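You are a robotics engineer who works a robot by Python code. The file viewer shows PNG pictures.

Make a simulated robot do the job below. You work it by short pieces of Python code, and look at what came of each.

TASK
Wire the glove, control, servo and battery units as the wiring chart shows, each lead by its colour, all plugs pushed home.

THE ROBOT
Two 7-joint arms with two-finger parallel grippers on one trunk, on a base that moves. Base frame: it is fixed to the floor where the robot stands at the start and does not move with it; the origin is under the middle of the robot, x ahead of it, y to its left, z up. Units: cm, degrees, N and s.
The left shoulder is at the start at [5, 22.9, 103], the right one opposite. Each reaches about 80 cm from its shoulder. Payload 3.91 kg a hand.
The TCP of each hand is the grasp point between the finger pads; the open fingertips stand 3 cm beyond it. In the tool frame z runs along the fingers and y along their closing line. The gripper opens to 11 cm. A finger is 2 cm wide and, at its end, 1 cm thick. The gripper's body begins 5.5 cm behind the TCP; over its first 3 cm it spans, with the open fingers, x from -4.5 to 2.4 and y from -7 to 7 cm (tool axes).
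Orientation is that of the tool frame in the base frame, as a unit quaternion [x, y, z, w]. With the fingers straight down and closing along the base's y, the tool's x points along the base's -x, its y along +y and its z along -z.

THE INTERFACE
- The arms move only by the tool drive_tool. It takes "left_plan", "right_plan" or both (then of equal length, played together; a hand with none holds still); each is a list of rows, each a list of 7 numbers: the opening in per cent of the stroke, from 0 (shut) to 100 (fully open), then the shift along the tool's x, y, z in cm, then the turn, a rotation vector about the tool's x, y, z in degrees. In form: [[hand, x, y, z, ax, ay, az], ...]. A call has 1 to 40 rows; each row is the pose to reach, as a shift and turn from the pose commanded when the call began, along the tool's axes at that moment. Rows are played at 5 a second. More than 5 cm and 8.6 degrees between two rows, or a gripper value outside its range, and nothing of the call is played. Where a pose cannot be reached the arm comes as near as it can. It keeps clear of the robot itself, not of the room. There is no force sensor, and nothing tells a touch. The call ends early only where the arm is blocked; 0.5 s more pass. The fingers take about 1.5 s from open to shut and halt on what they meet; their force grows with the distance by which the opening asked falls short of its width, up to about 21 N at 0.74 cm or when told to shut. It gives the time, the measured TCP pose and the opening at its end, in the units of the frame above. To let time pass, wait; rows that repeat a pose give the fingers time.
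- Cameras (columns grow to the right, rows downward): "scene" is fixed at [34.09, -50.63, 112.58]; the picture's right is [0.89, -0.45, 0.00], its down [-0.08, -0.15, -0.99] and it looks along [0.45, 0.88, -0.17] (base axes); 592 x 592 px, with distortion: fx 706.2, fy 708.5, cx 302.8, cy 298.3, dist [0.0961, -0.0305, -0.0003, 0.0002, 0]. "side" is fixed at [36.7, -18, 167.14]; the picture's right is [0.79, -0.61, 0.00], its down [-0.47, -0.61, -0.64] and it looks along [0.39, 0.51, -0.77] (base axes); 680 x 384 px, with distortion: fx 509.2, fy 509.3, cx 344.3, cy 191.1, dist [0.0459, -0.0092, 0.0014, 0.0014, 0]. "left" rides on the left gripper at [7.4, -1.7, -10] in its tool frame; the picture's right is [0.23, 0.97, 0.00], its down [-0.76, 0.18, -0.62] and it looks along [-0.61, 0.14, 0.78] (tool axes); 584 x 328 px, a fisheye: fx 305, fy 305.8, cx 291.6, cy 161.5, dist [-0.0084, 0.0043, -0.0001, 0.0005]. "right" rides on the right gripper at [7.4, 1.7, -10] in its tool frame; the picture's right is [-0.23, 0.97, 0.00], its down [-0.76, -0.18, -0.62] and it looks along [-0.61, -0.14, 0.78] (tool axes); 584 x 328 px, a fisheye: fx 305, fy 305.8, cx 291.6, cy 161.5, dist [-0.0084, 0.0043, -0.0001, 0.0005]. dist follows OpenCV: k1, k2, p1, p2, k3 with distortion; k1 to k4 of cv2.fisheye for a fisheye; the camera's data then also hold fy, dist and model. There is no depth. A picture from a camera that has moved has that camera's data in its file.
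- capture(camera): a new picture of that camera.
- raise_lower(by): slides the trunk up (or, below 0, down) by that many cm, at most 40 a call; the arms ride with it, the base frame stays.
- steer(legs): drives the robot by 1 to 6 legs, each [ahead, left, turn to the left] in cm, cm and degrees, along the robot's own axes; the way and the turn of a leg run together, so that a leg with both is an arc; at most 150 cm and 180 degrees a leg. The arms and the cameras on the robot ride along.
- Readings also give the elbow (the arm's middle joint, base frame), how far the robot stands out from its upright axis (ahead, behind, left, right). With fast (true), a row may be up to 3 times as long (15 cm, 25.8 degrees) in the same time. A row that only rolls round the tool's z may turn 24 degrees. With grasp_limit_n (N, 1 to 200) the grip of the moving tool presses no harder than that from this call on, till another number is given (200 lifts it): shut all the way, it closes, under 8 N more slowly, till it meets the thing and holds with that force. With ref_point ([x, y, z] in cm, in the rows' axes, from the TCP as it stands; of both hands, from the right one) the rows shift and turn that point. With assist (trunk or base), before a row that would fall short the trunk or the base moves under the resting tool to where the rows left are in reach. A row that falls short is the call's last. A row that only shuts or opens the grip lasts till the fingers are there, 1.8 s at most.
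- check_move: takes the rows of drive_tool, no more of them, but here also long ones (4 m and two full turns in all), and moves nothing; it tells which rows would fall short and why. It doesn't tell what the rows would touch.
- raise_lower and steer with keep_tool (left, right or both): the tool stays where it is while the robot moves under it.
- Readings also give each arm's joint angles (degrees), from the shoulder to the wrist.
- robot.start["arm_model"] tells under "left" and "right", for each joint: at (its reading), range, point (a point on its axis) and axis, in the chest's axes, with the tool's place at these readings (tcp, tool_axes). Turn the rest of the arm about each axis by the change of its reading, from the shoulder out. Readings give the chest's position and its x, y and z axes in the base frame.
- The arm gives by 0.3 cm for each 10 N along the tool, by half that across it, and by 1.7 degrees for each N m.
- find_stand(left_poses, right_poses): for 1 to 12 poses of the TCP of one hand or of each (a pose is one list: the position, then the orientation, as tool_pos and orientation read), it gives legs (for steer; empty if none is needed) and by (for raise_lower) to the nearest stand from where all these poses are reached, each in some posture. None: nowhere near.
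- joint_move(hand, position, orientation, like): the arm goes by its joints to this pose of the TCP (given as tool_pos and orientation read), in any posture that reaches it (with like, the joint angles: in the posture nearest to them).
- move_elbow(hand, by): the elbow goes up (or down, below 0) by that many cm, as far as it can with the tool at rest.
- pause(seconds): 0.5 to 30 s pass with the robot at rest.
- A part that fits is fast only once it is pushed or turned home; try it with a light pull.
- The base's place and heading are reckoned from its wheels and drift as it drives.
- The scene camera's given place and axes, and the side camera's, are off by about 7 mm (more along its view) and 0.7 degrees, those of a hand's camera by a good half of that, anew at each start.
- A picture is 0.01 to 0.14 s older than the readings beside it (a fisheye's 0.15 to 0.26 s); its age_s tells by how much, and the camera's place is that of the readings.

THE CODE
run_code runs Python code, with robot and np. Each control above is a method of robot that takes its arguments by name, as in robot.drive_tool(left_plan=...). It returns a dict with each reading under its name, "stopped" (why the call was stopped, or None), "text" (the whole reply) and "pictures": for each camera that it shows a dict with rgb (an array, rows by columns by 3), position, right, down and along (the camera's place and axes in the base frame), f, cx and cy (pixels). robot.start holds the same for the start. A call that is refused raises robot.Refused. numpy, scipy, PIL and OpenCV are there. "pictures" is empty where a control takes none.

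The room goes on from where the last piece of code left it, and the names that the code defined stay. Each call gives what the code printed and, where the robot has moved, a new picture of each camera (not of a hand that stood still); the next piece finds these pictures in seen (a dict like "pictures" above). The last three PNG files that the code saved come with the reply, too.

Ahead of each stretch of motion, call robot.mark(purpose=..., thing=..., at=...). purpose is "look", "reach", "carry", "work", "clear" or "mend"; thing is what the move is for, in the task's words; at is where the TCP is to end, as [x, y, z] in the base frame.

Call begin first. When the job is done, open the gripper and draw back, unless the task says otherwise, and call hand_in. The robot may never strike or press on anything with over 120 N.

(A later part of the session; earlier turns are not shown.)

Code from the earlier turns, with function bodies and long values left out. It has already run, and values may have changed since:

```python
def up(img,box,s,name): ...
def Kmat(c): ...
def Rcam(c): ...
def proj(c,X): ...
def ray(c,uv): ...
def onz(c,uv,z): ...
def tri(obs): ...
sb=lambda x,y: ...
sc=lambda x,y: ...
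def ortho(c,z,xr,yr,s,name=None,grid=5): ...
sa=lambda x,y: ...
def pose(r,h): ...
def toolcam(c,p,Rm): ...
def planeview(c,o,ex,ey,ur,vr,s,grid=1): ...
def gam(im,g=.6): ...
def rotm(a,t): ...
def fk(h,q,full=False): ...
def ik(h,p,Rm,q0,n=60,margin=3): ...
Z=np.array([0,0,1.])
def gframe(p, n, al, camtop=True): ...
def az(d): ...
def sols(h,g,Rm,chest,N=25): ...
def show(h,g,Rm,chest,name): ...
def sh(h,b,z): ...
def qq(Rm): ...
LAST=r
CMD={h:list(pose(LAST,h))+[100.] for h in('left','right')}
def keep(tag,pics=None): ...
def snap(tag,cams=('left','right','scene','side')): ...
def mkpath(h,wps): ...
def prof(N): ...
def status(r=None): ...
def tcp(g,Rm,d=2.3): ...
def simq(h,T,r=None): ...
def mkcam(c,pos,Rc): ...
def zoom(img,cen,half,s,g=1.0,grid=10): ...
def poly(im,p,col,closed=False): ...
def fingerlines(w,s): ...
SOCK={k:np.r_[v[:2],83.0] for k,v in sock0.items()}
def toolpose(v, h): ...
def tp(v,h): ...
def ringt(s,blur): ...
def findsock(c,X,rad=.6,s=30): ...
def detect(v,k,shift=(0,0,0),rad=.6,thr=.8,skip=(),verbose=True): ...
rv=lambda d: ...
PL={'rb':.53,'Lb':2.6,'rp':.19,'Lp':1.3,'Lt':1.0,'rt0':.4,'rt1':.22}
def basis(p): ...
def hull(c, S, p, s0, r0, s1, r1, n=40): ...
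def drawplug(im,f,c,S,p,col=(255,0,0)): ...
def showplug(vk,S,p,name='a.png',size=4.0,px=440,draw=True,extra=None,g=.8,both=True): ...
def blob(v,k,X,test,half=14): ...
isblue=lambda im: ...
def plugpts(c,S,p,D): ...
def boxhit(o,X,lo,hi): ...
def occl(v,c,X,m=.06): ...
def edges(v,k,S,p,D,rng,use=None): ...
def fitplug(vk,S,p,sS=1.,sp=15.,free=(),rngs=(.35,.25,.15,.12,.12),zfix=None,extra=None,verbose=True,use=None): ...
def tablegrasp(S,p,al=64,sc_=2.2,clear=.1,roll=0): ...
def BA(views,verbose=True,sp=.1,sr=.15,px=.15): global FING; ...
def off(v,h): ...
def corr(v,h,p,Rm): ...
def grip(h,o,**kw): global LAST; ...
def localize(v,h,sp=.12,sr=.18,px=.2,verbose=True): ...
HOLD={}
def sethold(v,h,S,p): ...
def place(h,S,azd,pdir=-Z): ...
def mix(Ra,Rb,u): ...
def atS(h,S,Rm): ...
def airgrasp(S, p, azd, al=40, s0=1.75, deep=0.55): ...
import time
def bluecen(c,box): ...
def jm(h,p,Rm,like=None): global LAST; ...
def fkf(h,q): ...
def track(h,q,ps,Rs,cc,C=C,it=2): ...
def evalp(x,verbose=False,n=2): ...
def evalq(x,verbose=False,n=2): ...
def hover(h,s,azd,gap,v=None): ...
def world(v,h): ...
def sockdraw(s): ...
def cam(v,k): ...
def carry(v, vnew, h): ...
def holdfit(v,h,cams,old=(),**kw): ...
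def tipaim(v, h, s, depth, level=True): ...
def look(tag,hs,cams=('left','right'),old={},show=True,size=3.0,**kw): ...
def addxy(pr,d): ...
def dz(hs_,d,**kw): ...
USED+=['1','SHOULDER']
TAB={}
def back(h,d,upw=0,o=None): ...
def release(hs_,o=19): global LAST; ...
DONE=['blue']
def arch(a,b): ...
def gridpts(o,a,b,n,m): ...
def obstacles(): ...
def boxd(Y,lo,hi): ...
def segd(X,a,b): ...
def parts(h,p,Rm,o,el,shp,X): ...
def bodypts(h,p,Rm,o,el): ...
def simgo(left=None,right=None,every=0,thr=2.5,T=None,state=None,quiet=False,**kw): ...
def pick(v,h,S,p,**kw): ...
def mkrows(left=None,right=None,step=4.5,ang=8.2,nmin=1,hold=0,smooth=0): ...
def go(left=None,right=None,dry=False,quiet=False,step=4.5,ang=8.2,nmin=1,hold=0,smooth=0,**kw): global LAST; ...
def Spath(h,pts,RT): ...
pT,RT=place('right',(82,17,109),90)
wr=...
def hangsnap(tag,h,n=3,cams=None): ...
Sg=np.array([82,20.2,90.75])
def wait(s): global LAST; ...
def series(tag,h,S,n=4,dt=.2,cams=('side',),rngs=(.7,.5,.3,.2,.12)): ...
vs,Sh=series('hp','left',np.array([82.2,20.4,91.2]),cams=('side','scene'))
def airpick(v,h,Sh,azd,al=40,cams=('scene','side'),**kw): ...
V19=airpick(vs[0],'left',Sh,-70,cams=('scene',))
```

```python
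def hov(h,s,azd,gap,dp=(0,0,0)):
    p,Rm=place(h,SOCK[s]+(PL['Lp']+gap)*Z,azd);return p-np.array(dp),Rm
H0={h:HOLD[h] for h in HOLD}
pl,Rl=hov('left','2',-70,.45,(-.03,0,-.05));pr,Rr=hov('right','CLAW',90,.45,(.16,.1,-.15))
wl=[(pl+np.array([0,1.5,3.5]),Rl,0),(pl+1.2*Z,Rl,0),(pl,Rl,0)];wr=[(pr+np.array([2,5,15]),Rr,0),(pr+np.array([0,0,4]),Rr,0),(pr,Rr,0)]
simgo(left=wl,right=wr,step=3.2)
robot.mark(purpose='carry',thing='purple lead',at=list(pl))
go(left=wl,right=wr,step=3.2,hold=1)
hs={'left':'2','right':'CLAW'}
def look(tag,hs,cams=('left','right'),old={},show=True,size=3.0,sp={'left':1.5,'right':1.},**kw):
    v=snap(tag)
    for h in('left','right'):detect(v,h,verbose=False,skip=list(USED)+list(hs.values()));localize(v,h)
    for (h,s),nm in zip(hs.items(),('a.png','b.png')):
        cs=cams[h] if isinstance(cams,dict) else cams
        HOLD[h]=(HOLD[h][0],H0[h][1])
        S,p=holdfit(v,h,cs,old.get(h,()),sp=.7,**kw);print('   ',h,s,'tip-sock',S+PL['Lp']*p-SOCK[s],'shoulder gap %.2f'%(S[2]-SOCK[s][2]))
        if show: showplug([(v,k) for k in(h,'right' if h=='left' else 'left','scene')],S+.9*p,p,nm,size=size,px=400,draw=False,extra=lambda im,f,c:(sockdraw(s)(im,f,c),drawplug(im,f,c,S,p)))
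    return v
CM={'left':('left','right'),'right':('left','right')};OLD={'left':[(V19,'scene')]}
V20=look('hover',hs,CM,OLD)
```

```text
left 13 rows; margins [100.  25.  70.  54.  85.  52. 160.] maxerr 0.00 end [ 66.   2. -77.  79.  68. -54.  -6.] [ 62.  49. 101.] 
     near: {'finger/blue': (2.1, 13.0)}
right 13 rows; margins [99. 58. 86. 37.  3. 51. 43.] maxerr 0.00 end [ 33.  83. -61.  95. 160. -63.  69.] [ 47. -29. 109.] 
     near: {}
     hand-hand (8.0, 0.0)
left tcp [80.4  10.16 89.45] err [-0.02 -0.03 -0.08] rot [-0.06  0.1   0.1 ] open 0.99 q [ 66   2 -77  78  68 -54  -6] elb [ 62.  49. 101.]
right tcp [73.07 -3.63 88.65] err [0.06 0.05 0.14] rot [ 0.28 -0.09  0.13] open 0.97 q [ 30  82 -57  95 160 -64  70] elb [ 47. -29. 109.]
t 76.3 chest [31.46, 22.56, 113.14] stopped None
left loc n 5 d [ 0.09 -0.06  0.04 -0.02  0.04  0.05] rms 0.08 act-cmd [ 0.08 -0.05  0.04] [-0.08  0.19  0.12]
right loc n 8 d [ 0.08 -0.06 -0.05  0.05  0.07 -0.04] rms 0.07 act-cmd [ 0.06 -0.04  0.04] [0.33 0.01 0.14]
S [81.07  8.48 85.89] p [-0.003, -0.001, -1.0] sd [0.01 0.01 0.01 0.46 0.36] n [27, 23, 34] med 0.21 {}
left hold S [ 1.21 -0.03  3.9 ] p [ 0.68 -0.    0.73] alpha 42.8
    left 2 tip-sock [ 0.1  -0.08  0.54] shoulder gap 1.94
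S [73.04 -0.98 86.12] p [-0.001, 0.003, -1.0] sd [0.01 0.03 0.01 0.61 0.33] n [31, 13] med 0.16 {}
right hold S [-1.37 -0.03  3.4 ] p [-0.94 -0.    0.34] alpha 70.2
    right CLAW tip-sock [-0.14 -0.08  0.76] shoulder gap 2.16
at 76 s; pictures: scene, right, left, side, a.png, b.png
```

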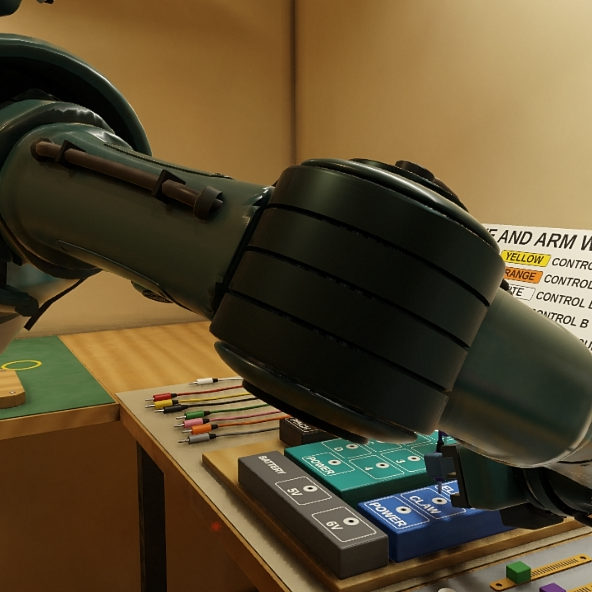

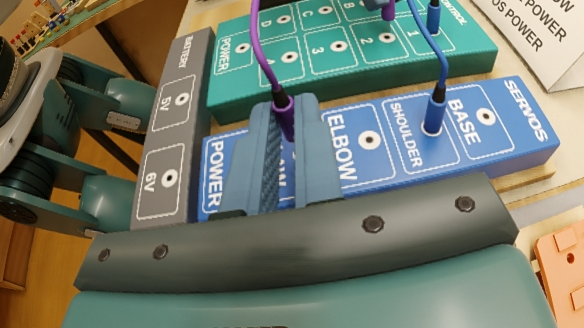

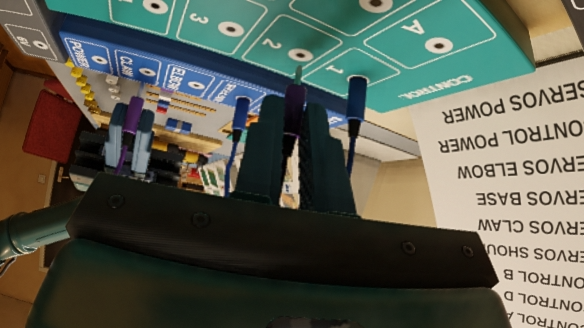

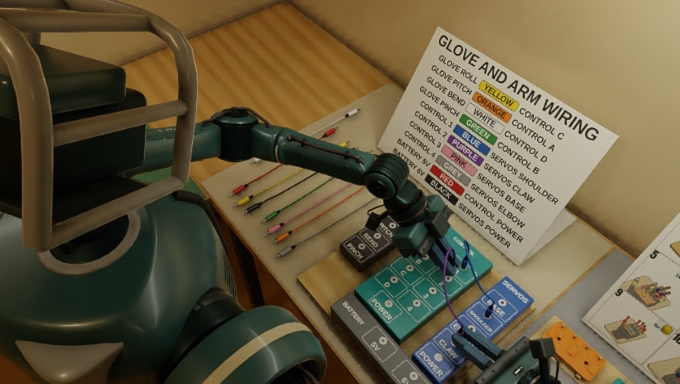

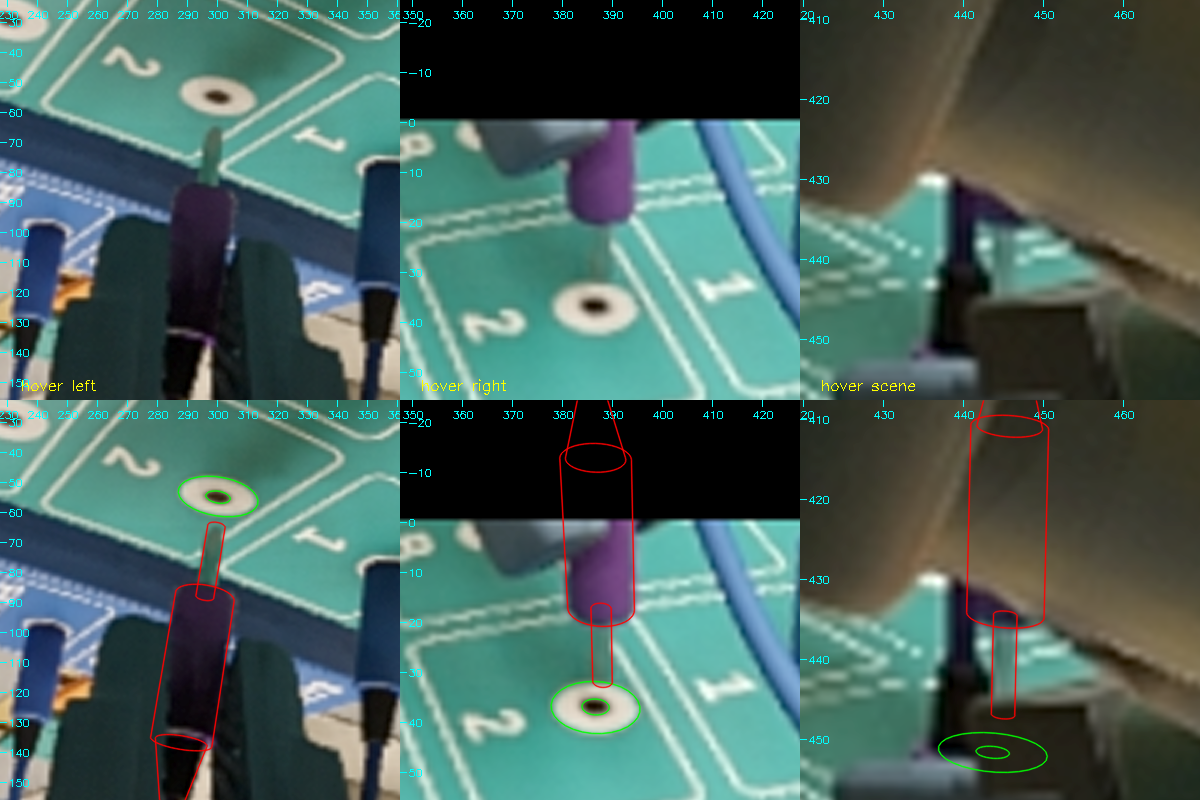

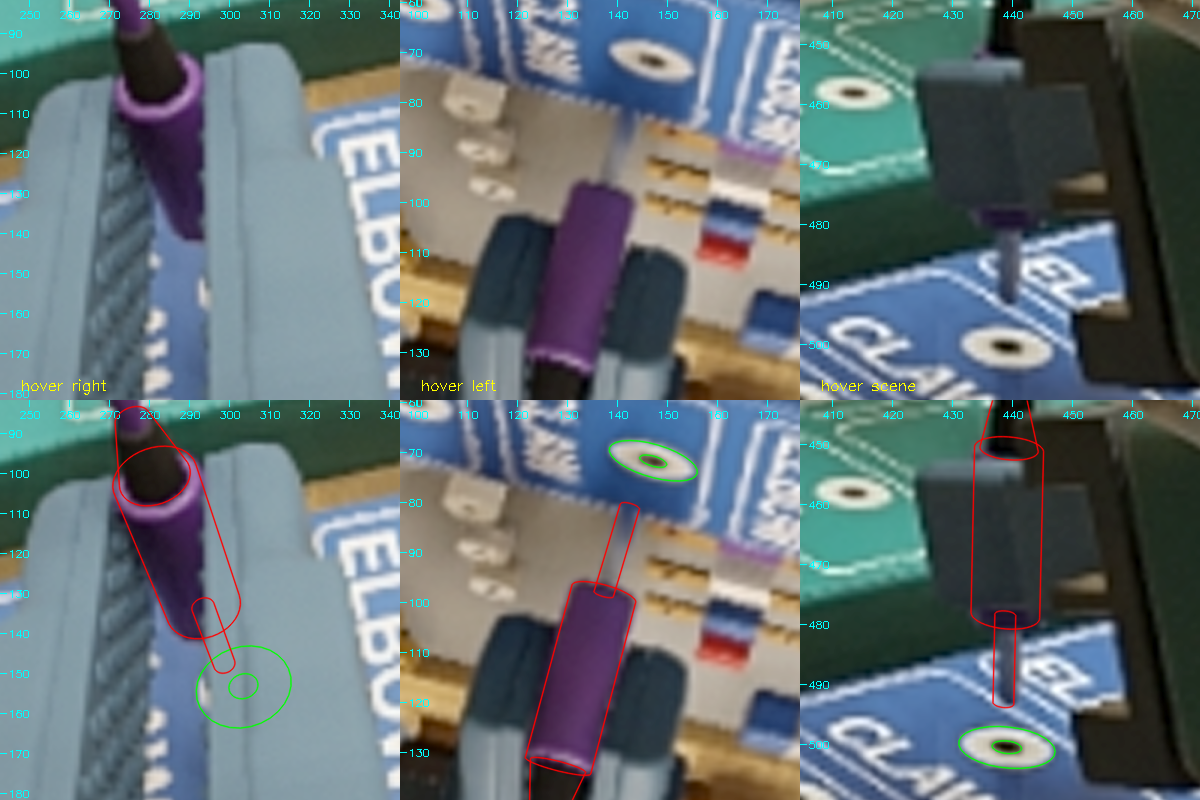

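```python
S,p=holdfit(V20,'right',('left','right','scene'),sp=.7);print(S+1.4*p-SOCK['CLAW'])
def enter(v,hs,depth=.65):
    W={h:[tipaim(v,h,s,-.3)+(0,),tipaim(v,h,s,-.1)+(0,),tipaim(v,h,s,depth)+(0,)] for h,s in hs.items()}
    go(**W,step=.3,nmin=5,quiet=True)
NOPIN=('body','front','rear','tail')
robot.mark(purpose='work',thing='purple lead',at=list(tipaim(V20,'left','2',1.4)[0]))
enter(V20,hs);CM['right']=('left','right','scene')
V21=look('enter',hs,CM,OLD,use=NOPIN,size=2.4)
```

```text
S [73.04 -1.02 86.12] p [0.0, -0.007, -1.0] sd [0.01 0.02 0.01 0.45 0.31] n [31, 13, 14] med 0.15 {}
right hold S [-1.38 -0.03  3.36] p [-0.94  0.    0.33] alpha 70.7
[-0.13 -0.13  0.76]
left loc n 6 d [-0.01  0.02  0.03  0.01  0.02  0.04] rms 0.07 act-cmd [-0.01 -0.02  0.25] [-0.16 -0.53  0.2 ]
right loc n 7 d [ 0.01 -0.01  0.01  0.04  0.13 -0.02] rms 0.07 act-cmd [ 0.06 -0.01  0.02] [0.25 0.11 0.29]
S [80.94  8.6  84.92] p [0.013, 0.004, -1.0] sd [0.01 0.02 0.01 0.55 0.43] n [17, 14, 24] med 0.16 {}
left hold S [ 1.22 -0.01  3.89] p [ 0.68 -0.    0.73] alpha 43.0
    left 2 tip-sock [-0.01  0.05 -0.43] shoulder gap 0.97
S [73.15 -0.87 84.68] p [-0.003, 0.004, -1.0] sd [0.01 0.03 0.01 0.6  0.36] n [23, 13, 8] med 0.2 {}
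right hold S [-1.37 -0.04  3.36] p [-0.94 -0.    0.34] alpha 70.4
    right CLAW tip-sock [-0.03  0.04 -0.67] shoulder gap 0.73
at 78 s; pictures: scene, right, left, side, a.png, b.png
```

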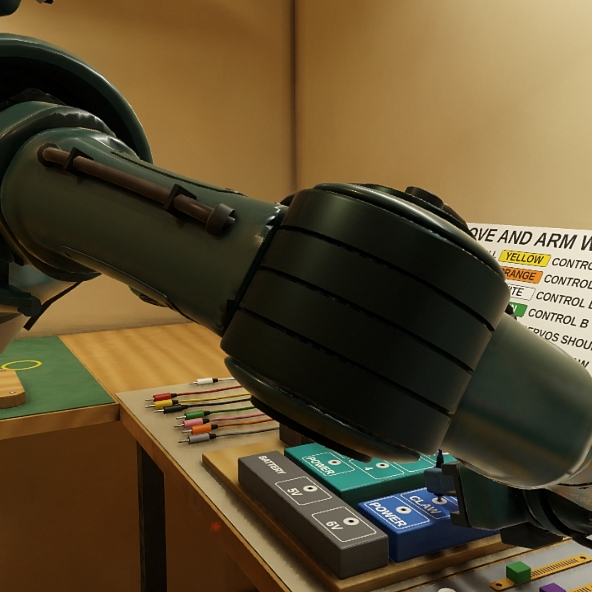

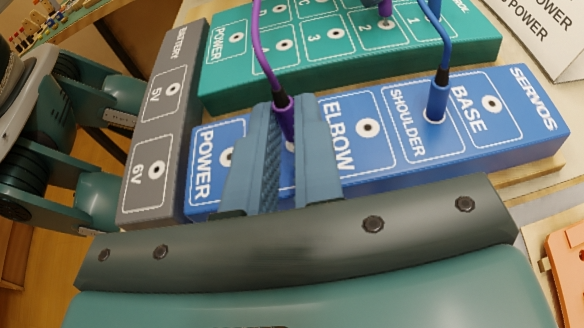

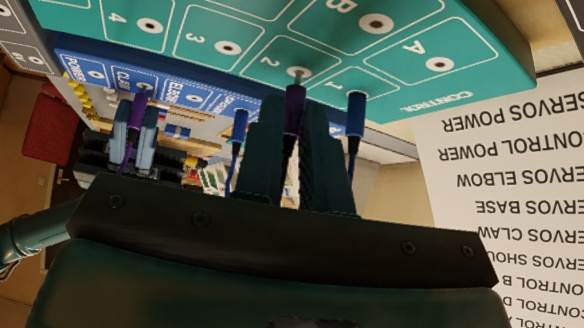

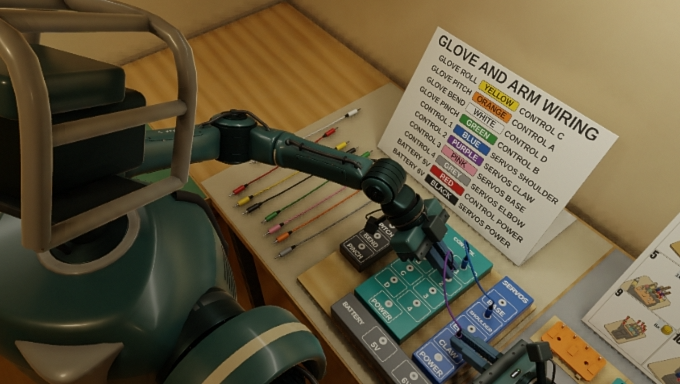

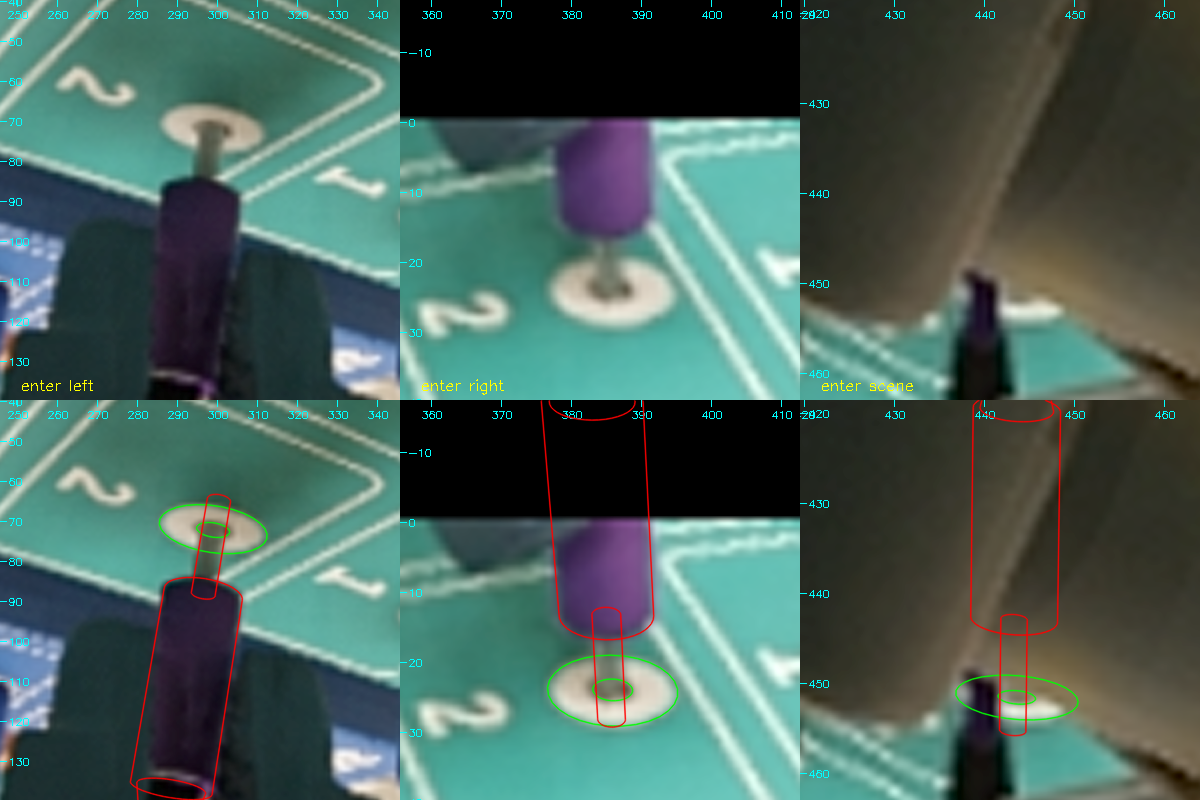

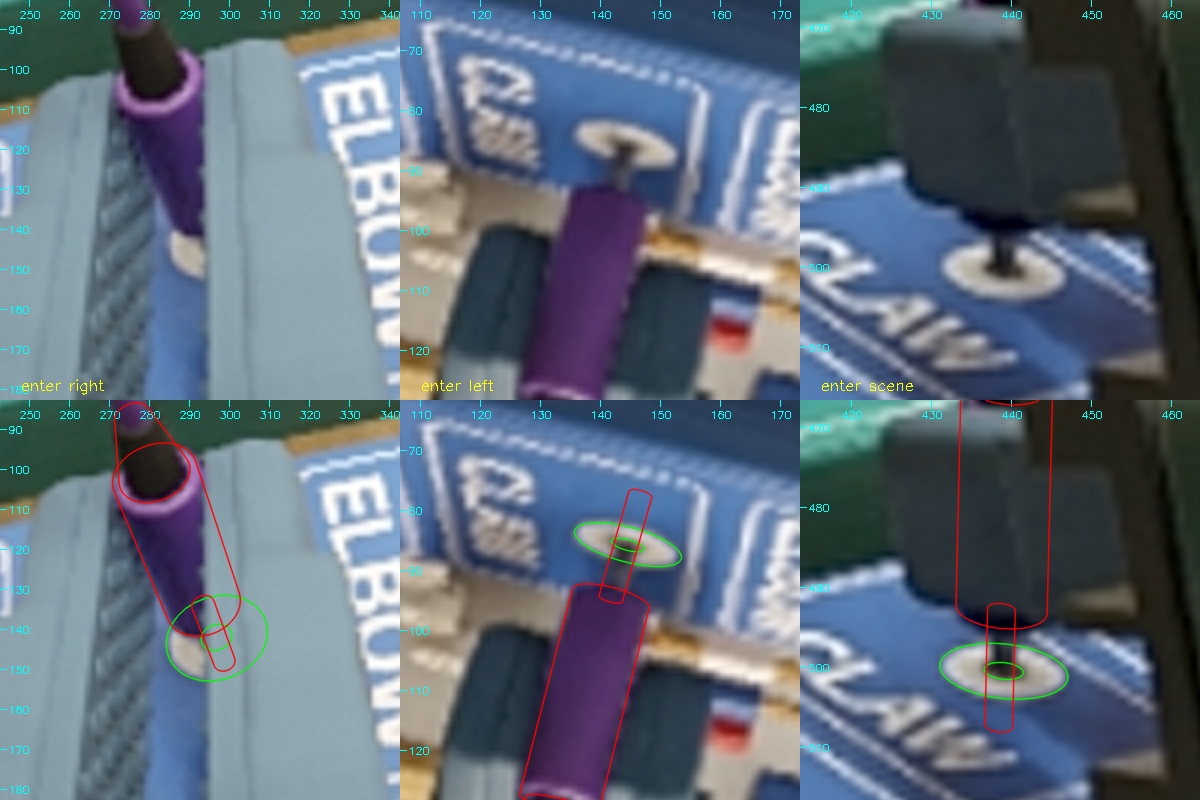

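```python
def gaps(v,hs): return {h:world(v,h)[0][2]-SOCK[s][2] for h,s in hs.items()}
def presshome(hs,vfree,CM,OLD,d=1.68,pull=.18):
    dz(hs,-d,step=.4,nmin=4,hold=1,quiet=True)
    v=look('home',hs,CM,OLD,use=NOPIN,show=False);g=gaps(v,hs)
    lag={h:off(v,h)[0][2]-off(vfree,h)[0][2] for h in hs};print('gaps',g,'lag',lag)
    if max(g.values())>.07:
        look('home',hs,CM,OLD,use=NOPIN,size=2);print('NOT HOME');return v
    dz(hs,{h:lag[h]+pull for h in hs},step=.4,nmin=3,quiet=True)
    v=look('pull',hs,CM,OLD,use=NOPIN,size=2);print('after pull',gaps(v,hs),'lag',{h:off(v,h)[0][2]-off(vfree,h)[0][2] for h in hs});return v
V22=presshome(hs,V20,CM,OLD)
```

```text
left loc n 6 d [ 0.05 -0.03  0.06 -0.04  0.05  0.07] rms 0.05 act-cmd [-0.04 -0.01  0.93] [-0.57 -0.86  0.27]
right loc n 8 d [ 0.05 -0.05 -0.11  0.02 -0.02 -0.03] rms 0.07 act-cmd [ 0.08 -0.03  0.91] [ 1.21 -0.23  0.52]
S [80.93  8.58 83.95] p [0.018, -0.005, -1.0] sd [0.01 0.02 0.01 0.54 0.42] n [17, 17, 24] med 0.15 {}
left hold S [ 1.2  -0.01  3.87] p [ 0.68 -0.    0.73] alpha 43.0
    left 2 tip-sock [-0.    0.02 -1.4 ] shoulder gap -0.00
S [73.15 -0.86 83.96] p [0.0, 0.015, -1.0] sd [0.02 0.03 0.01 0.57 0.37] n [22, 14, 8] med 0.17 {}
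right hold S [-1.35 -0.05  3.34] p [-0.94 -0.    0.33] alpha 70.8
    right CLAW tip-sock [-0.02  0.06 -1.39] shoulder gap 0.01
gaps {'left': np.float64(-0.0009678676650395346), 'right': np.float64(0.007188391532096716)} lag {'left': np.float64(0.8815277577111544), 'right': np.float64(0.8631370197218189)}
left loc n 6 d [ 0.05 -0.06  0.   -0.06 -0.16  0.12] rms 0.09 act-cmd [ 0.02 -0.07 -0.12] [ 0.03 -0.26  0.15]
right loc n 8 d [ 0.04 -0.07 -0.04  0.23  0.04 -0.03] rms 0.06 act-cmd [ 0.09  0.02 -0.1 ] [0.37 0.16 0.39]
S [80.94  8.57 83.94] p [0.009, 0.005, -1.0] sd [0.01 0.02 0.01 0.54 0.43] n [17, 16, 24] med 0.16 {}
left hold S [ 1.21 -0.01  3.87] p [ 0.68 -0.    0.73] alpha 42.9
    left 2 tip-sock [-0.01  0.02 -1.41] shoulder gap -0.01
S [73.16 -0.86 83.97] p [-0.006, -0.002, -1.0] sd [0.02 0.03 0.01 0.57 0.38] n [23, 13, 8] med 0.21 {}
right hold S [-1.35 -0.04  3.33] p [-0.94 -0.    0.33] alpha 70.9
    right CLAW tip-sock [-0.02  0.04 -1.39] shoulder gap 0.01
after pull {'left': np.float64(-0.008722559515661032), 'right': np.float64(0.012193431657237852)} lag {'left': np.float64(-0.16389213292795546), 'right': np.float64(-0.14111175029066203)}
at 81 s; pictures: scene, right, left, side, a.png, b.png
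```

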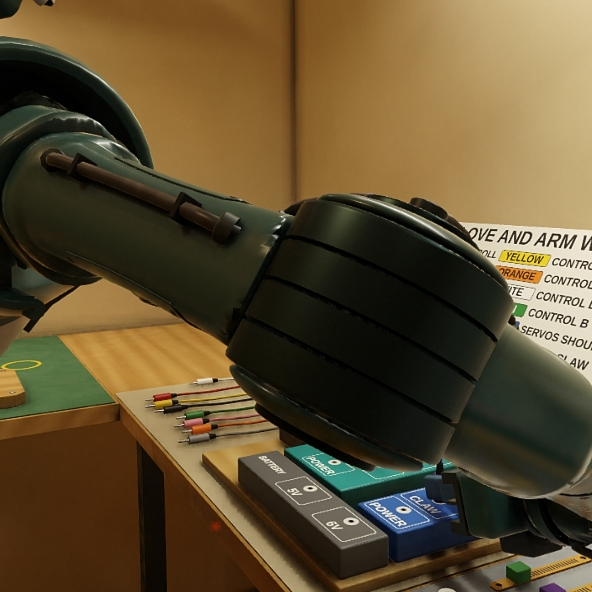

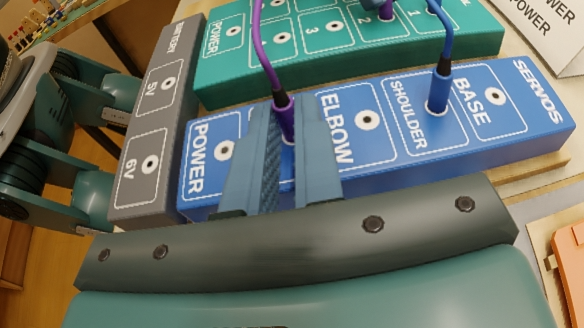

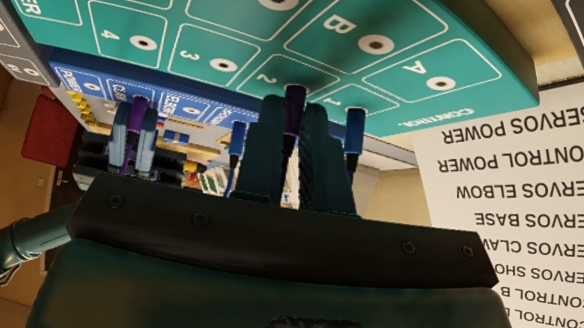

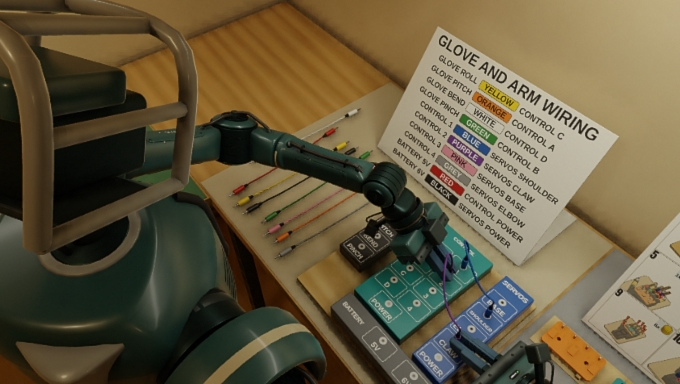

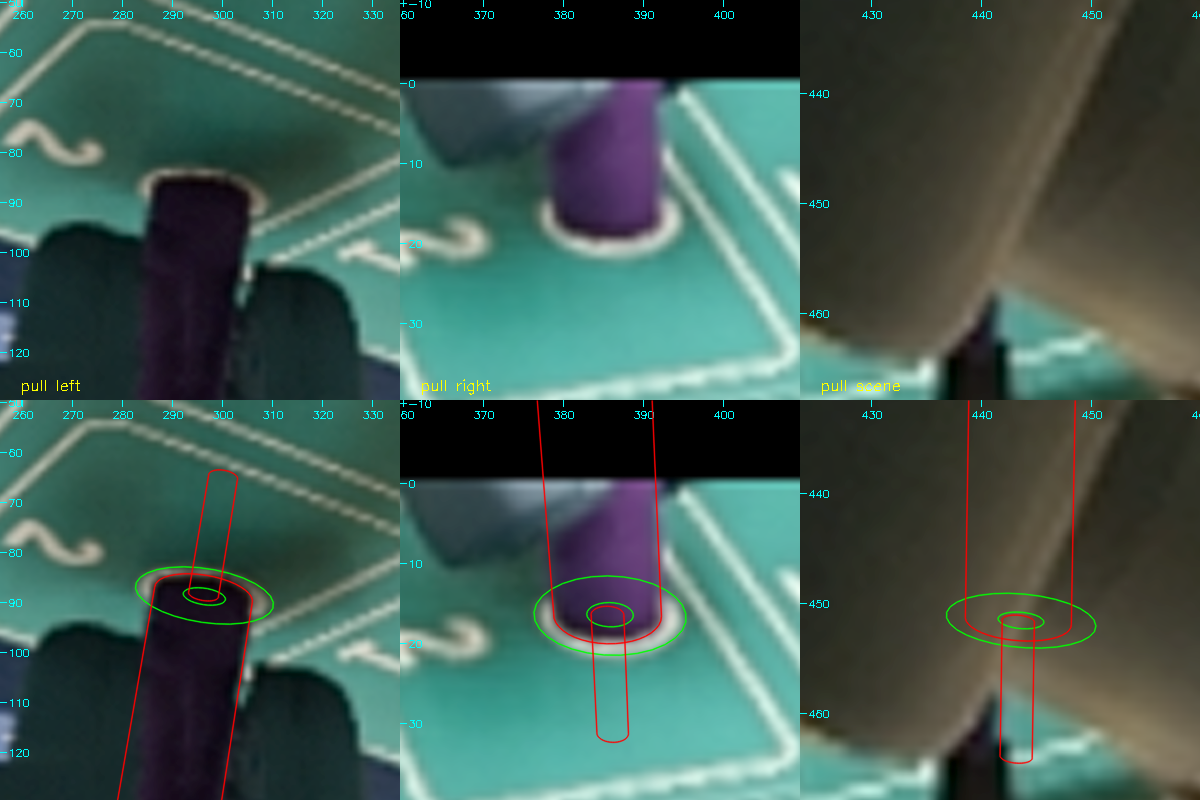

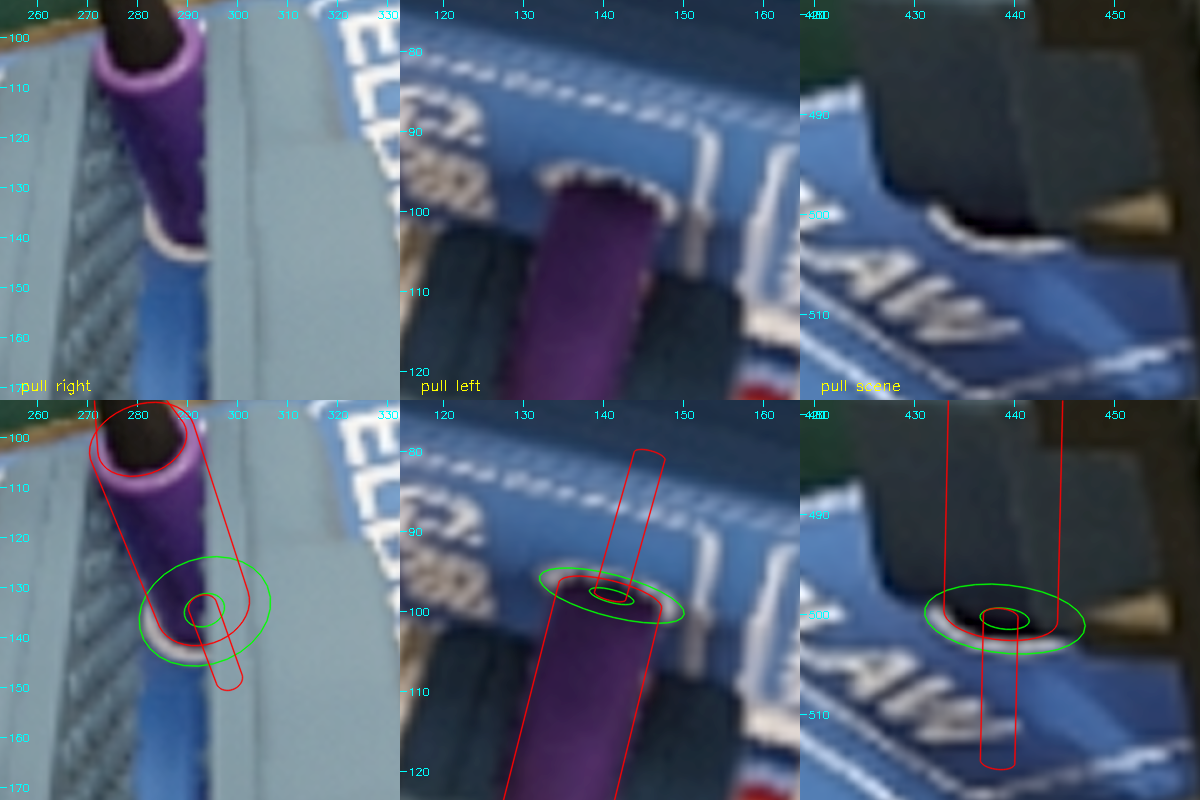

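```python
USED+=['2','CLAW'];DONE.append('purple')
pg,Rg=tablegrasp(*TAB['grey'],al=64,sc_=2.25);R0=CMD['right'][1]
RW=gframe(-Z,az(-70),40,False)
wl=[back('left',3,0,19),(np.array([78,22,98.]),RW,30),(np.array([76,40,99.]),RW,36),(np.array([76,51,97.]),RW,36)]
wr=[back('right',2.5,.3,19),(np.array([73.5,-7,98.]),mix(R0,Rg,.12),19),(np.array([76,3,105.]),mix(R0,Rg,.45),19),(np.array([81,20,101.]),mix(R0,Rg,.85),19),(pg+np.array([-2,-1,8]),Rg,19),(pg+np.array([-1,0,3.]),Rg,19)]
o0={h:CMD[h][2] for h in CMD}
for h in CMD:CMD[h][2]=19
simgo(left=wl,right=wr,every=3,step=4)
for h in CMD:CMD[h][2]=o0[h]
```

```text
left 28 rows; margins [ 97.  25.  69.  35.  58.  44. 127.] maxerr 0.00 end [ 62.  62. -57. 101. 106. -71. -45.] [ 45.  74. 106.] 
     near: {'finger/units': (0.9, 0.0), 'finger/blue': (1.4, 0.5), 'finger/purple': (0.5, 0.0)}
    [80. 10. 88.] [ 65.   2. -78.  78.  67. -52.  -7.] [ 62.  49. 100.]
    [79. 13. 91.] [ 67.   7. -77.  86.  69. -56.  -4.] [ 62.  52. 101.]
    [79. 17. 95.] [ 71.  13. -74.  93.  73. -61.  -3.] [ 62.  55. 103.]
    [78. 21. 98.] [ 73.  19. -71.  99.  78. -65.  -3.] [ 61.  58. 105.]
    [78. 25. 98.] [ 72.  27. -69. 103.  81. -66.  -6.] [ 59.  62. 105.]
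    [77. 30. 99.] [ 71.  35. -66. 107.  86. -67. -11.] [ 56.  66. 105.]
    [76. 36. 99.] [ 69.  44. -63. 109.  91. -68. -18.] [ 53.  69. 105.]
    [76. 41. 99.] [ 68.  51. -60. 108.  97. -69. -26.] [ 50.  71. 106.]
    [76. 46. 98.] [ 65.  57. -58. 106. 102. -70. -35.] [ 47.  73. 106.]
    [76. 50. 97.] [ 63.  61. -57. 102. 106. -71. -44.] [ 45.  74. 106.]
right 28 rows; margins [88. 27. 59. 35.  2. 16. 76.] maxerr 0.00 end [ 75.   4. -88.  74.  50. -83.  81.] [ 69.   5. 105.] 
     near: {'finger/units': (0.6, 0.0), 'palm/stuff': (1.1, 0.0), 'finger/purple': (0.5, 0.0)}
    [73. -4. 86.] [ 33.  80. -63.  93. 161. -63.  67.] [ 48. -29. 108.]
    [73. -7. 93.] [ 38.  88. -58.  95. 156. -71.  72.] [ 46. -30. 111.]
    [ 74.  -6. 100.] [ 47.  88. -50. 100. 144. -78.  81.] [ 46. -30. 112.]
    [ 75.  -2. 104.] [ 57.  79. -45. 104. 128. -84.  90.] [ 50. -28. 110.]
    [ 76.   3. 105.] [ 67.  66. -46. 108. 113. -91.  95.] [ 56. -25. 109.]
    [ 78.   9. 104.] [ 73.  54. -52. 109.  99. -95.  95.] [ 61. -21. 109.]
    [ 79.  14. 103.] [ 78.  42. -60. 108.  85. -98.  93.] [ 66. -15. 109.]
    [ 81.  21. 101.] [ 82.  29. -69. 103.  71. -99.  88.] [ 69.  -9. 110.]
    [84. 30. 95.] [ 81.  13. -79.  89.  59. -93.  85.] [ 70.  -0. 109.]
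    [85. 33. 88.] [ 76.   4. -87.  76.  51. -84.  81.] [ 69.   4. 106.]
     hand-hand (8.2, 0.0)
at 81 s; pictures: none, as the robot has not moved
```

```python
wr=[back('right',2.0,.3,19),(np.array([77,-5.5,96.]),mix(R0,Rg,.15),19),(np.array([80,3,104.]),mix(R0,Rg,.48),19),(np.array([82,20,101.]),mix(R0,Rg,.85),19),(pg+np.array([-2,-1,8]),Rg,19),(pg+np.array([-1,0,3.]),Rg,19)]
for h in CMD:CMD[h][2]=19
simgo(left=wl,right=wr,every=2,step=4)
for h in CMD:CMD[h][2]=o0[h]
```

```text
left 26 rows; margins [ 97.  25.  69.  35.  58.  44. 127.] maxerr 0.00 end [ 62.  62. -57. 101. 106. -71. -45.] [ 45.  74. 106.] 
     near: {'finger/units': (0.9, 0.0), 'finger/blue': (1.4, 0.0), 'finger/purple': (0.5, 0.0)}
    [80. 10. 88.] [ 65.   2. -78.  78.  67. -52.  -7.] [ 62.  49. 100.]
    [80. 12. 90.] [ 66.   5. -77.  84.  68. -54.  -5.] [ 62.  51. 101.]
    [79. 15. 93.] [ 69.  10. -75.  90.  70. -58.  -3.] [ 62.  53. 102.]
    [79. 17. 95.] [ 71.  14. -73.  94.  74. -62.  -3.] [ 61.  56. 104.]
    [78. 20. 97.] [ 73.  19. -71.  98.  77. -64.  -3.] [ 61.  58. 105.]
    [78. 23. 98.] [ 73.  24. -70. 101.  80. -66.  -5.] [ 60.  60. 105.]
    [77. 27. 98.] [ 72.  29. -68. 105.  83. -66.  -8.] [ 58.  63. 105.]
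    [77. 30. 99.] [ 71.  36. -66. 107.  86. -67. -11.] [ 56.  66. 105.]
    [76. 34. 99.] [ 70.  42. -64. 109.  90. -68. -16.] [ 54.  68. 105.]
    [76. 38. 99.] [ 69.  47. -62. 109.  94. -68. -21.] [ 52.  70. 106.]
    [76. 42. 99.] [ 67.  52. -60. 108.  98. -69. -27.] [ 49.  72. 106.]
    [76. 45. 98.] [ 65.  56. -59. 106. 101. -70. -34.] [ 47.  73. 106.]
    [76. 49. 98.] [ 63.  60. -57. 103. 105. -71. -41.] [ 46.  74. 106.]
    [76. 51. 97.] [ 62.  62. -57. 101. 106. -71. -45.] [ 45.  74. 106.]
right 26 rows; margins [86. 27. 57. 40.  2. 19. 83.] maxerr 0.00 end [ 77.   4. -90.  74.  52. -82.  82.] [ 69.   5. 106.] 
     near: {'finger/units': (0.6, 0.0), 'palm/stuff': (1.1, 0.0), 'finger/purple': (0.5, 0.0)}
    [73. -4. 86.] [ 33.  80. -63.  93. 161. -63.  67.] [ 48. -29. 108.]
    [74. -5. 90.] [ 36.  83. -60.  93. 157. -68.  69.] [ 47. -29. 109.]
    [77. -5. 95.] [ 47.  81. -55.  92. 144. -75.  79.] [ 49. -29. 109.]
    [78. -5. 99.] [ 55.  77. -52.  92. 134. -81.  83.] [ 51. -28. 109.]
    [ 79.  -2. 102.] [ 62.  72. -51.  95. 124. -86.  86.] [ 54. -27. 109.]
    [ 80.   1. 104.] [ 69.  66. -52.  98. 115. -90.  89.] [ 57. -25. 109.]
    [ 80.   4. 104.] [ 73.  60. -54. 100. 106. -92.  89.] [ 59. -23. 109.]
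    [ 81.   8. 104.] [ 77.  53. -58. 103.  97. -94.  89.] [ 62. -20. 110.]
    [ 81.  13. 103.] [ 80.  44. -62. 104.  88. -95.  89.] [ 65. -17. 110.]
    [ 82.  18. 102.] [ 83.  35. -68. 103.  78. -96.  88.] [ 68. -12. 110.]
    [ 82.  23. 100.] [ 84.  25. -74.  99.  70. -96.  87.] [ 70.  -7. 111.]
    [84. 29. 96.] [ 83.  14. -81.  89.  62. -92.  85.] [ 70.  -1. 110.]
    [85. 33. 90.] [ 80.   6. -87.  80.  54. -86.  83.] [ 70.   4. 108.]
    [86. 33. 86.] [ 77.   4. -90.  74.  52. -82.  82.] [ 69.   5. 106.]
     hand-hand (8.2, 0.0)
at 81 s; pictures: none, as the robot has not moved
```

```python
robot.mark(purpose='clear',thing='purple lead',at=list(wl[-1][0]))
release(hs)
robot.mark(purpose='reach',thing='grey lead',at=list(pg))
go(left=wl,right=wr,step=4,hold=1)
def prelook(h,nm,others=()):
    v=snap('pre '+nm)
    for g in('left','right'):detect(v,g,verbose=False,skip=USED);localize(v,g)
    S,p,_=fitplug([(v,h)],*TAB[nm],zfix=80.47,sS=.4,sp=2);print('moved',S-TAB[nm][0])
    showplug([(v,h),(v,'left' if h=='right' else 'right')],S,p,size=4.5);return v,S,p
V23,S,p=prelook('right','grey')
```

```text
left tcp [75.92 51.12 97.04] err [-0.08  0.12  0.04] rot [-0.24 -0.06  0.21] open 3.92 q [ 62  62 -56 101 106 -71 -45] elb [ 44.  74. 106.]
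right tcp [85.68 33.57 86.09] err [-0.02  0.08 -0.11] rot [ 0.13 -0.13  0.22] open 2.12 q [ 76   4 -89  74  51 -82  82] elb [ 69.   5. 106.]
t 87.2 chest [31.52, 22.66, 113.25] stopped None
left loc n 3 d [ 0.   -0.02 -0.08  0.07  0.05 -0.  ] rms 0.06 act-cmd [-0.07  0.07 -0.06] [-0.13 -0.02  0.18]
right loc n 3 d [-0.04  0.04  0.03 -0.04 -0.06 -0.06] rms 0.04 act-cmd [-0.01  0.11 -0.03] [ 0.07 -0.19  0.1 ]
S [89.38 33.47 80.47] p [1.0, -0.009, -0.001] sd [0.03 0.01 0.02 0.35 0.17] n [42] med 0.16 {}
moved [ 0.02  0.01 -0.01]
at 87 s; pictures: scene, right, left, side, a.png
```

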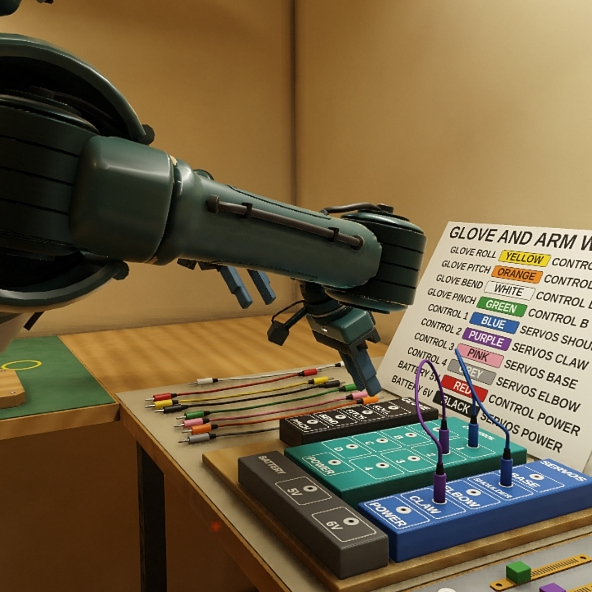

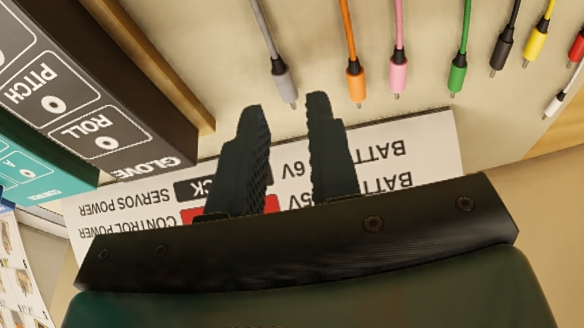

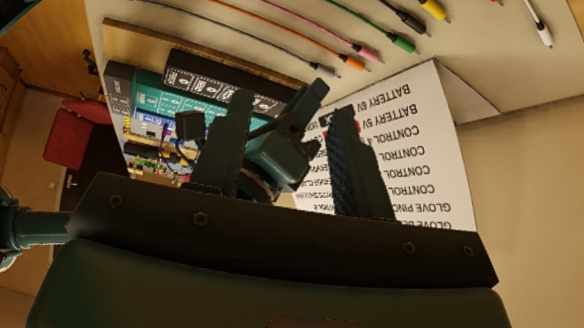

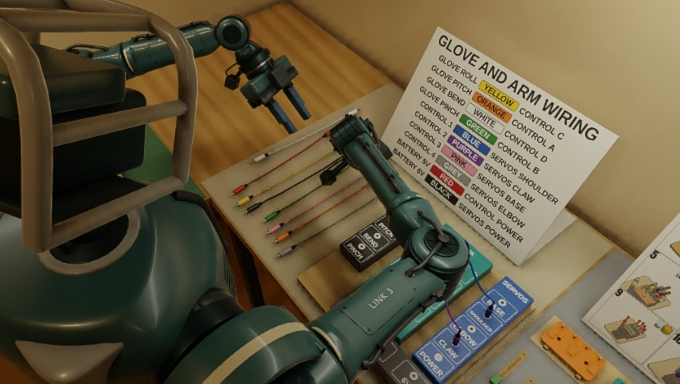

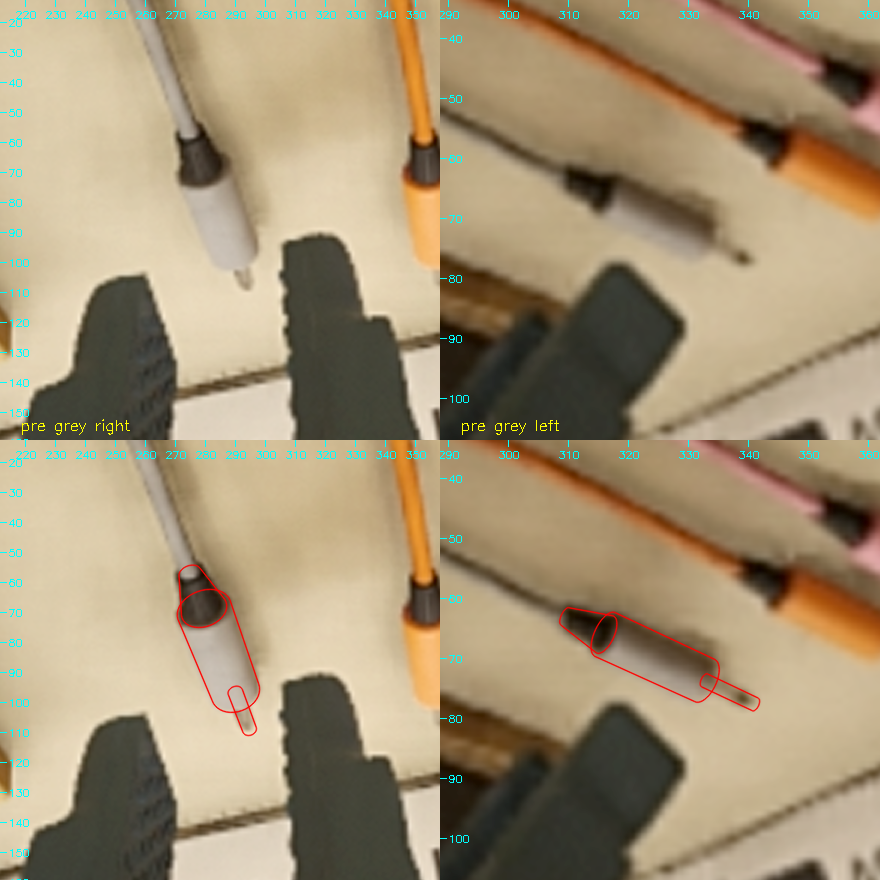

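```python
V24=pick(V23,'right',S,p,al=64,sc_=2.25,clear=.12)
pT,RT=place('right',(74,19,109),90)
wr=Spath('right',[((88.7,33.4,85),.05),((83.5,32.5,93),.45),((73,31,97),.9),((69,30.3,100),1),((69,29.3,106),1),((74,19,109),1)],RT)
simgo(right=wr,every=3,step=3,smooth=4.35)
```

```text
right loc n 2 d [ 0.   -0.06 -0.02  0.01 -0.05 -0.03] rms 0.04 act-cmd [-0.05 -0.05  0.06] [-0.19 -0.21  0.04]
open 1.0 hold (array([-1.19,  0.  ,  3.74]), array([-0.9 ,  0.  ,  0.44])) corner z 80.18
right 30 rows; margins [92. 26. 56. 18. 55. 28.  4.] maxerr 0.00 end [ 50.  48. -24. 117. 109. -73. 155.] [ 60. -19. 101.] 
     near: {'finger/table': (0.5, 0.0)}
    [87. 33. 83.] [ 74.   3. -91.  69.  50. -78.  80.] [ 69.   5. 105.]
    [86. 33. 86.] [ 76.   4. -88.  72.  54. -81.  82.] [ 69.   5. 106.]
    [85. 33. 92.] [ 78.   7. -78.  75.  64. -86.  88.] [ 70.   3. 107.]
    [84. 32. 95.] [ 77.  11. -70.  78.  72. -87.  97.] [ 70.   1. 107.]
    [82. 32. 97.] [ 73.  16. -63.  83.  79. -86. 108.] [ 69.  -2. 105.]
    [80. 31. 98.] [ 67.  21. -57.  91.  83. -82. 121.] [ 68.  -5. 102.]
    [76. 30. 99.] [ 58.  27. -51. 103.  86. -74. 136.] [66. -9. 99.]
    [ 72.  28. 101.] [ 49.  33. -45. 117.  86. -65. 153.] [ 63. -12.  97.]
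    [ 69.  26. 107.] [ 49.  37. -38. 126.  88. -63. 168.] [ 62. -14.  98.]
    [ 72.  20. 111.] [ 52.  44. -29. 122. 103. -70. 162.] [ 61. -17. 100.]
    [ 74.  16. 112.] [ 50.  48. -24. 117. 109. -73. 155.] [ 60. -19. 101.]
     hand-hand (9.5, 5.0)
at 89 s; pictures: scene, right, side
```

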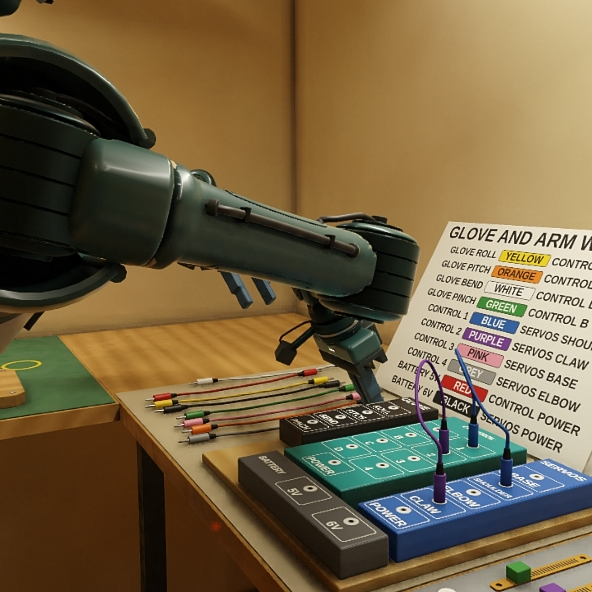

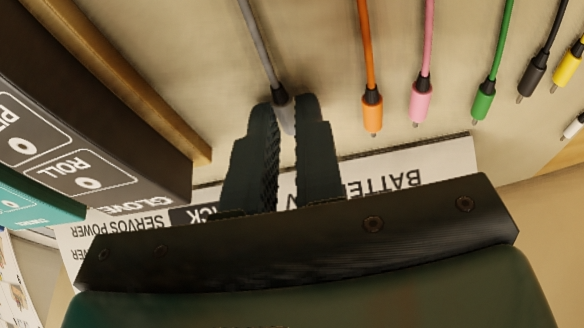

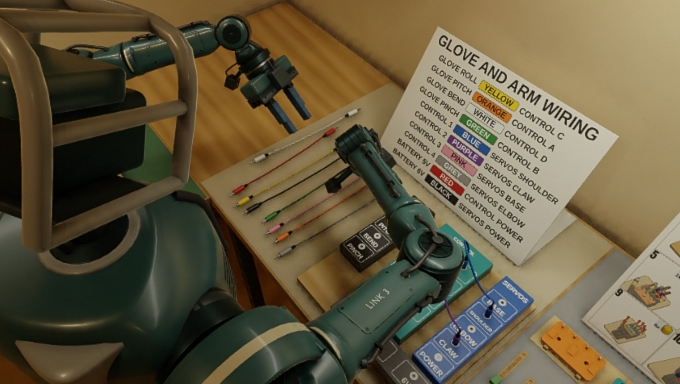

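```python
pT,RT=place('right',(75,19,109),72)
wr=Spath('right',[((88.7,33.4,85),.03),((83,32.8,93),.3),((73,31.5,97.5),.7),((69.5,30.5,100.5),.88),((69.5,29.3,106),.95),((75,19,109),1)],RT)
simgo(right=wr,every=3,step=3,smooth=4.35)
```

```text
right 30 rows; margins [91. 25. 56.  9. 92.  4. -1.] maxerr 0.00 end [  41.    7.    6.  128.   69. -111.  169.] [61. -0. 91.] 
     near: {'finger/table': (0.5, 0.0), 'elbow/units': (-2.5, 24.0), 'elbow/stuff': (0.8, 23.0), 'forearm/units': (0.5, 24.0)}
    [87. 33. 83.] [ 74.   3. -91.  69.  50. -78.  80.] [ 69.   5. 105.]
    [86. 33. 86.] [ 77.   4. -88.  73.  53. -81.  82.] [ 69.   5. 106.]
    [84. 33. 92.] [ 79.   8. -80.  79.  61. -86.  91.] [ 70.   2. 107.]
    [82. 33. 96.] [ 77.  12. -71.  87.  67. -88. 105.] [ 70.  -0. 107.]
    [79. 32. 98.] [ 73.  17. -65.  96.  71. -87. 120.] [ 69.  -3. 105.]
    [76. 31. 99.] [ 67.  22. -59. 106.  72. -83. 136.] [ 68.  -6. 103.]
    [ 73.  30. 101.] [ 60.  27. -53. 117.  71. -78. 153.] [ 66.  -8. 100.]
    [ 70.  29. 102.] [ 53.  31. -48. 127.  67. -73. 171.] [ 64. -11.  98.]
    [ 69.  26. 107.] [  35.    4.  -17.  135.   55. -102.  171.] [59.  2. 89.]
    [ 72.  20. 111.] [  40.    4.   -1.  132.   64. -110.  172.] [61.  1. 90.]
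    [ 74.  16. 112.] [  41.    7.    6.  128.   69. -111.  169.] [61. -0. 91.]
     hand-hand (9.5, 5.0)
at 89 s; pictures: none, as the robot has not moved
```

```python
for a_ in(100,110):
    pT,RT=place('right',(76,19,109),a_)
    wr=Spath('right',[((88.7,33.4,85),.03),((84,32.8,93.5),.3),((75,31.5,98),.72),((71.5,30.5,101),.92),((71.5,29.3,106),1),((76,19,109),1)],RT)
    simgo(right=wr,every=4,step=3,smooth=4.35)
```

```text
right 28 rows; margins [90. 26. 56. 31. 49. 23. 21.] maxerr 0.00 end [ 56.  42. -27. 104. 115. -82. 143.] [ 62. -17. 101.] 
     near: {'finger/table': (0.5, 0.0)}
    [87. 33. 83.] [ 74.   3. -91.  69.  50. -78.  80.] [ 69.   5. 105.]
    [86. 33. 89.] [ 78.   5. -86.  74.  57. -83.  82.] [ 70.   4. 107.]
    [83. 33. 96.] [ 80.   9. -72.  78.  71. -91.  92.] [ 70.   2. 108.]
    [80. 32. 99.] [ 75.  15. -62.  86.  82. -91. 108.] [ 70.  -2. 106.]
    [ 76.  30. 101.] [ 67.  22. -53.  97.  90. -85. 125.] [ 68.  -6. 102.]
    [ 73.  28. 104.] [ 57.  29. -44. 109.  96. -76. 142.] [ 65. -10.  99.]
    [ 74.  22. 110.] [ 56.  37. -33. 111. 108. -75. 150.] [ 64. -14. 100.]
    [ 76.  16. 112.] [ 56.  42. -27. 104. 115. -82. 143.] [ 62. -17. 101.]
     hand-hand (9.8, 4.5)
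right 27 rows; margins [90. 26. 56. 40. 43. 21. 31.] maxerr 0.00 end [ 60.  39. -31.  96. 121. -90. 134.] [ 64. -15. 102.] 
     near: {'finger/table': (0.5, 0.0)}
    [87. 33. 83.] [ 74.   3. -91.  69.  50. -78.  80.] [ 69.   5. 105.]
    [86. 33. 89.] [ 78.   5. -86.  74.  57. -84.  82.] [ 70.   4. 107.]
    [83. 33. 96.] [ 80.   8. -72.  76.  73. -92.  90.] [ 70.   2. 108.]
    [79. 31. 99.] [ 76.  14. -62.  82.  86. -93. 104.] [ 70.  -1. 106.]
    [ 76.  30. 101.] [ 67.  21. -53.  93.  96. -88. 120.] [ 68.  -5. 103.]
    [ 73.  28. 105.] [ 59.  28. -43. 103. 105. -80. 136.] [ 66.  -9. 100.]
    [ 75.  20. 111.] [ 59.  36. -33. 100. 117. -85. 138.] [ 65. -13. 101.]
     hand-hand (9.9, 4.5)
at 89 s; pictures: none, as the robot has not moved
```

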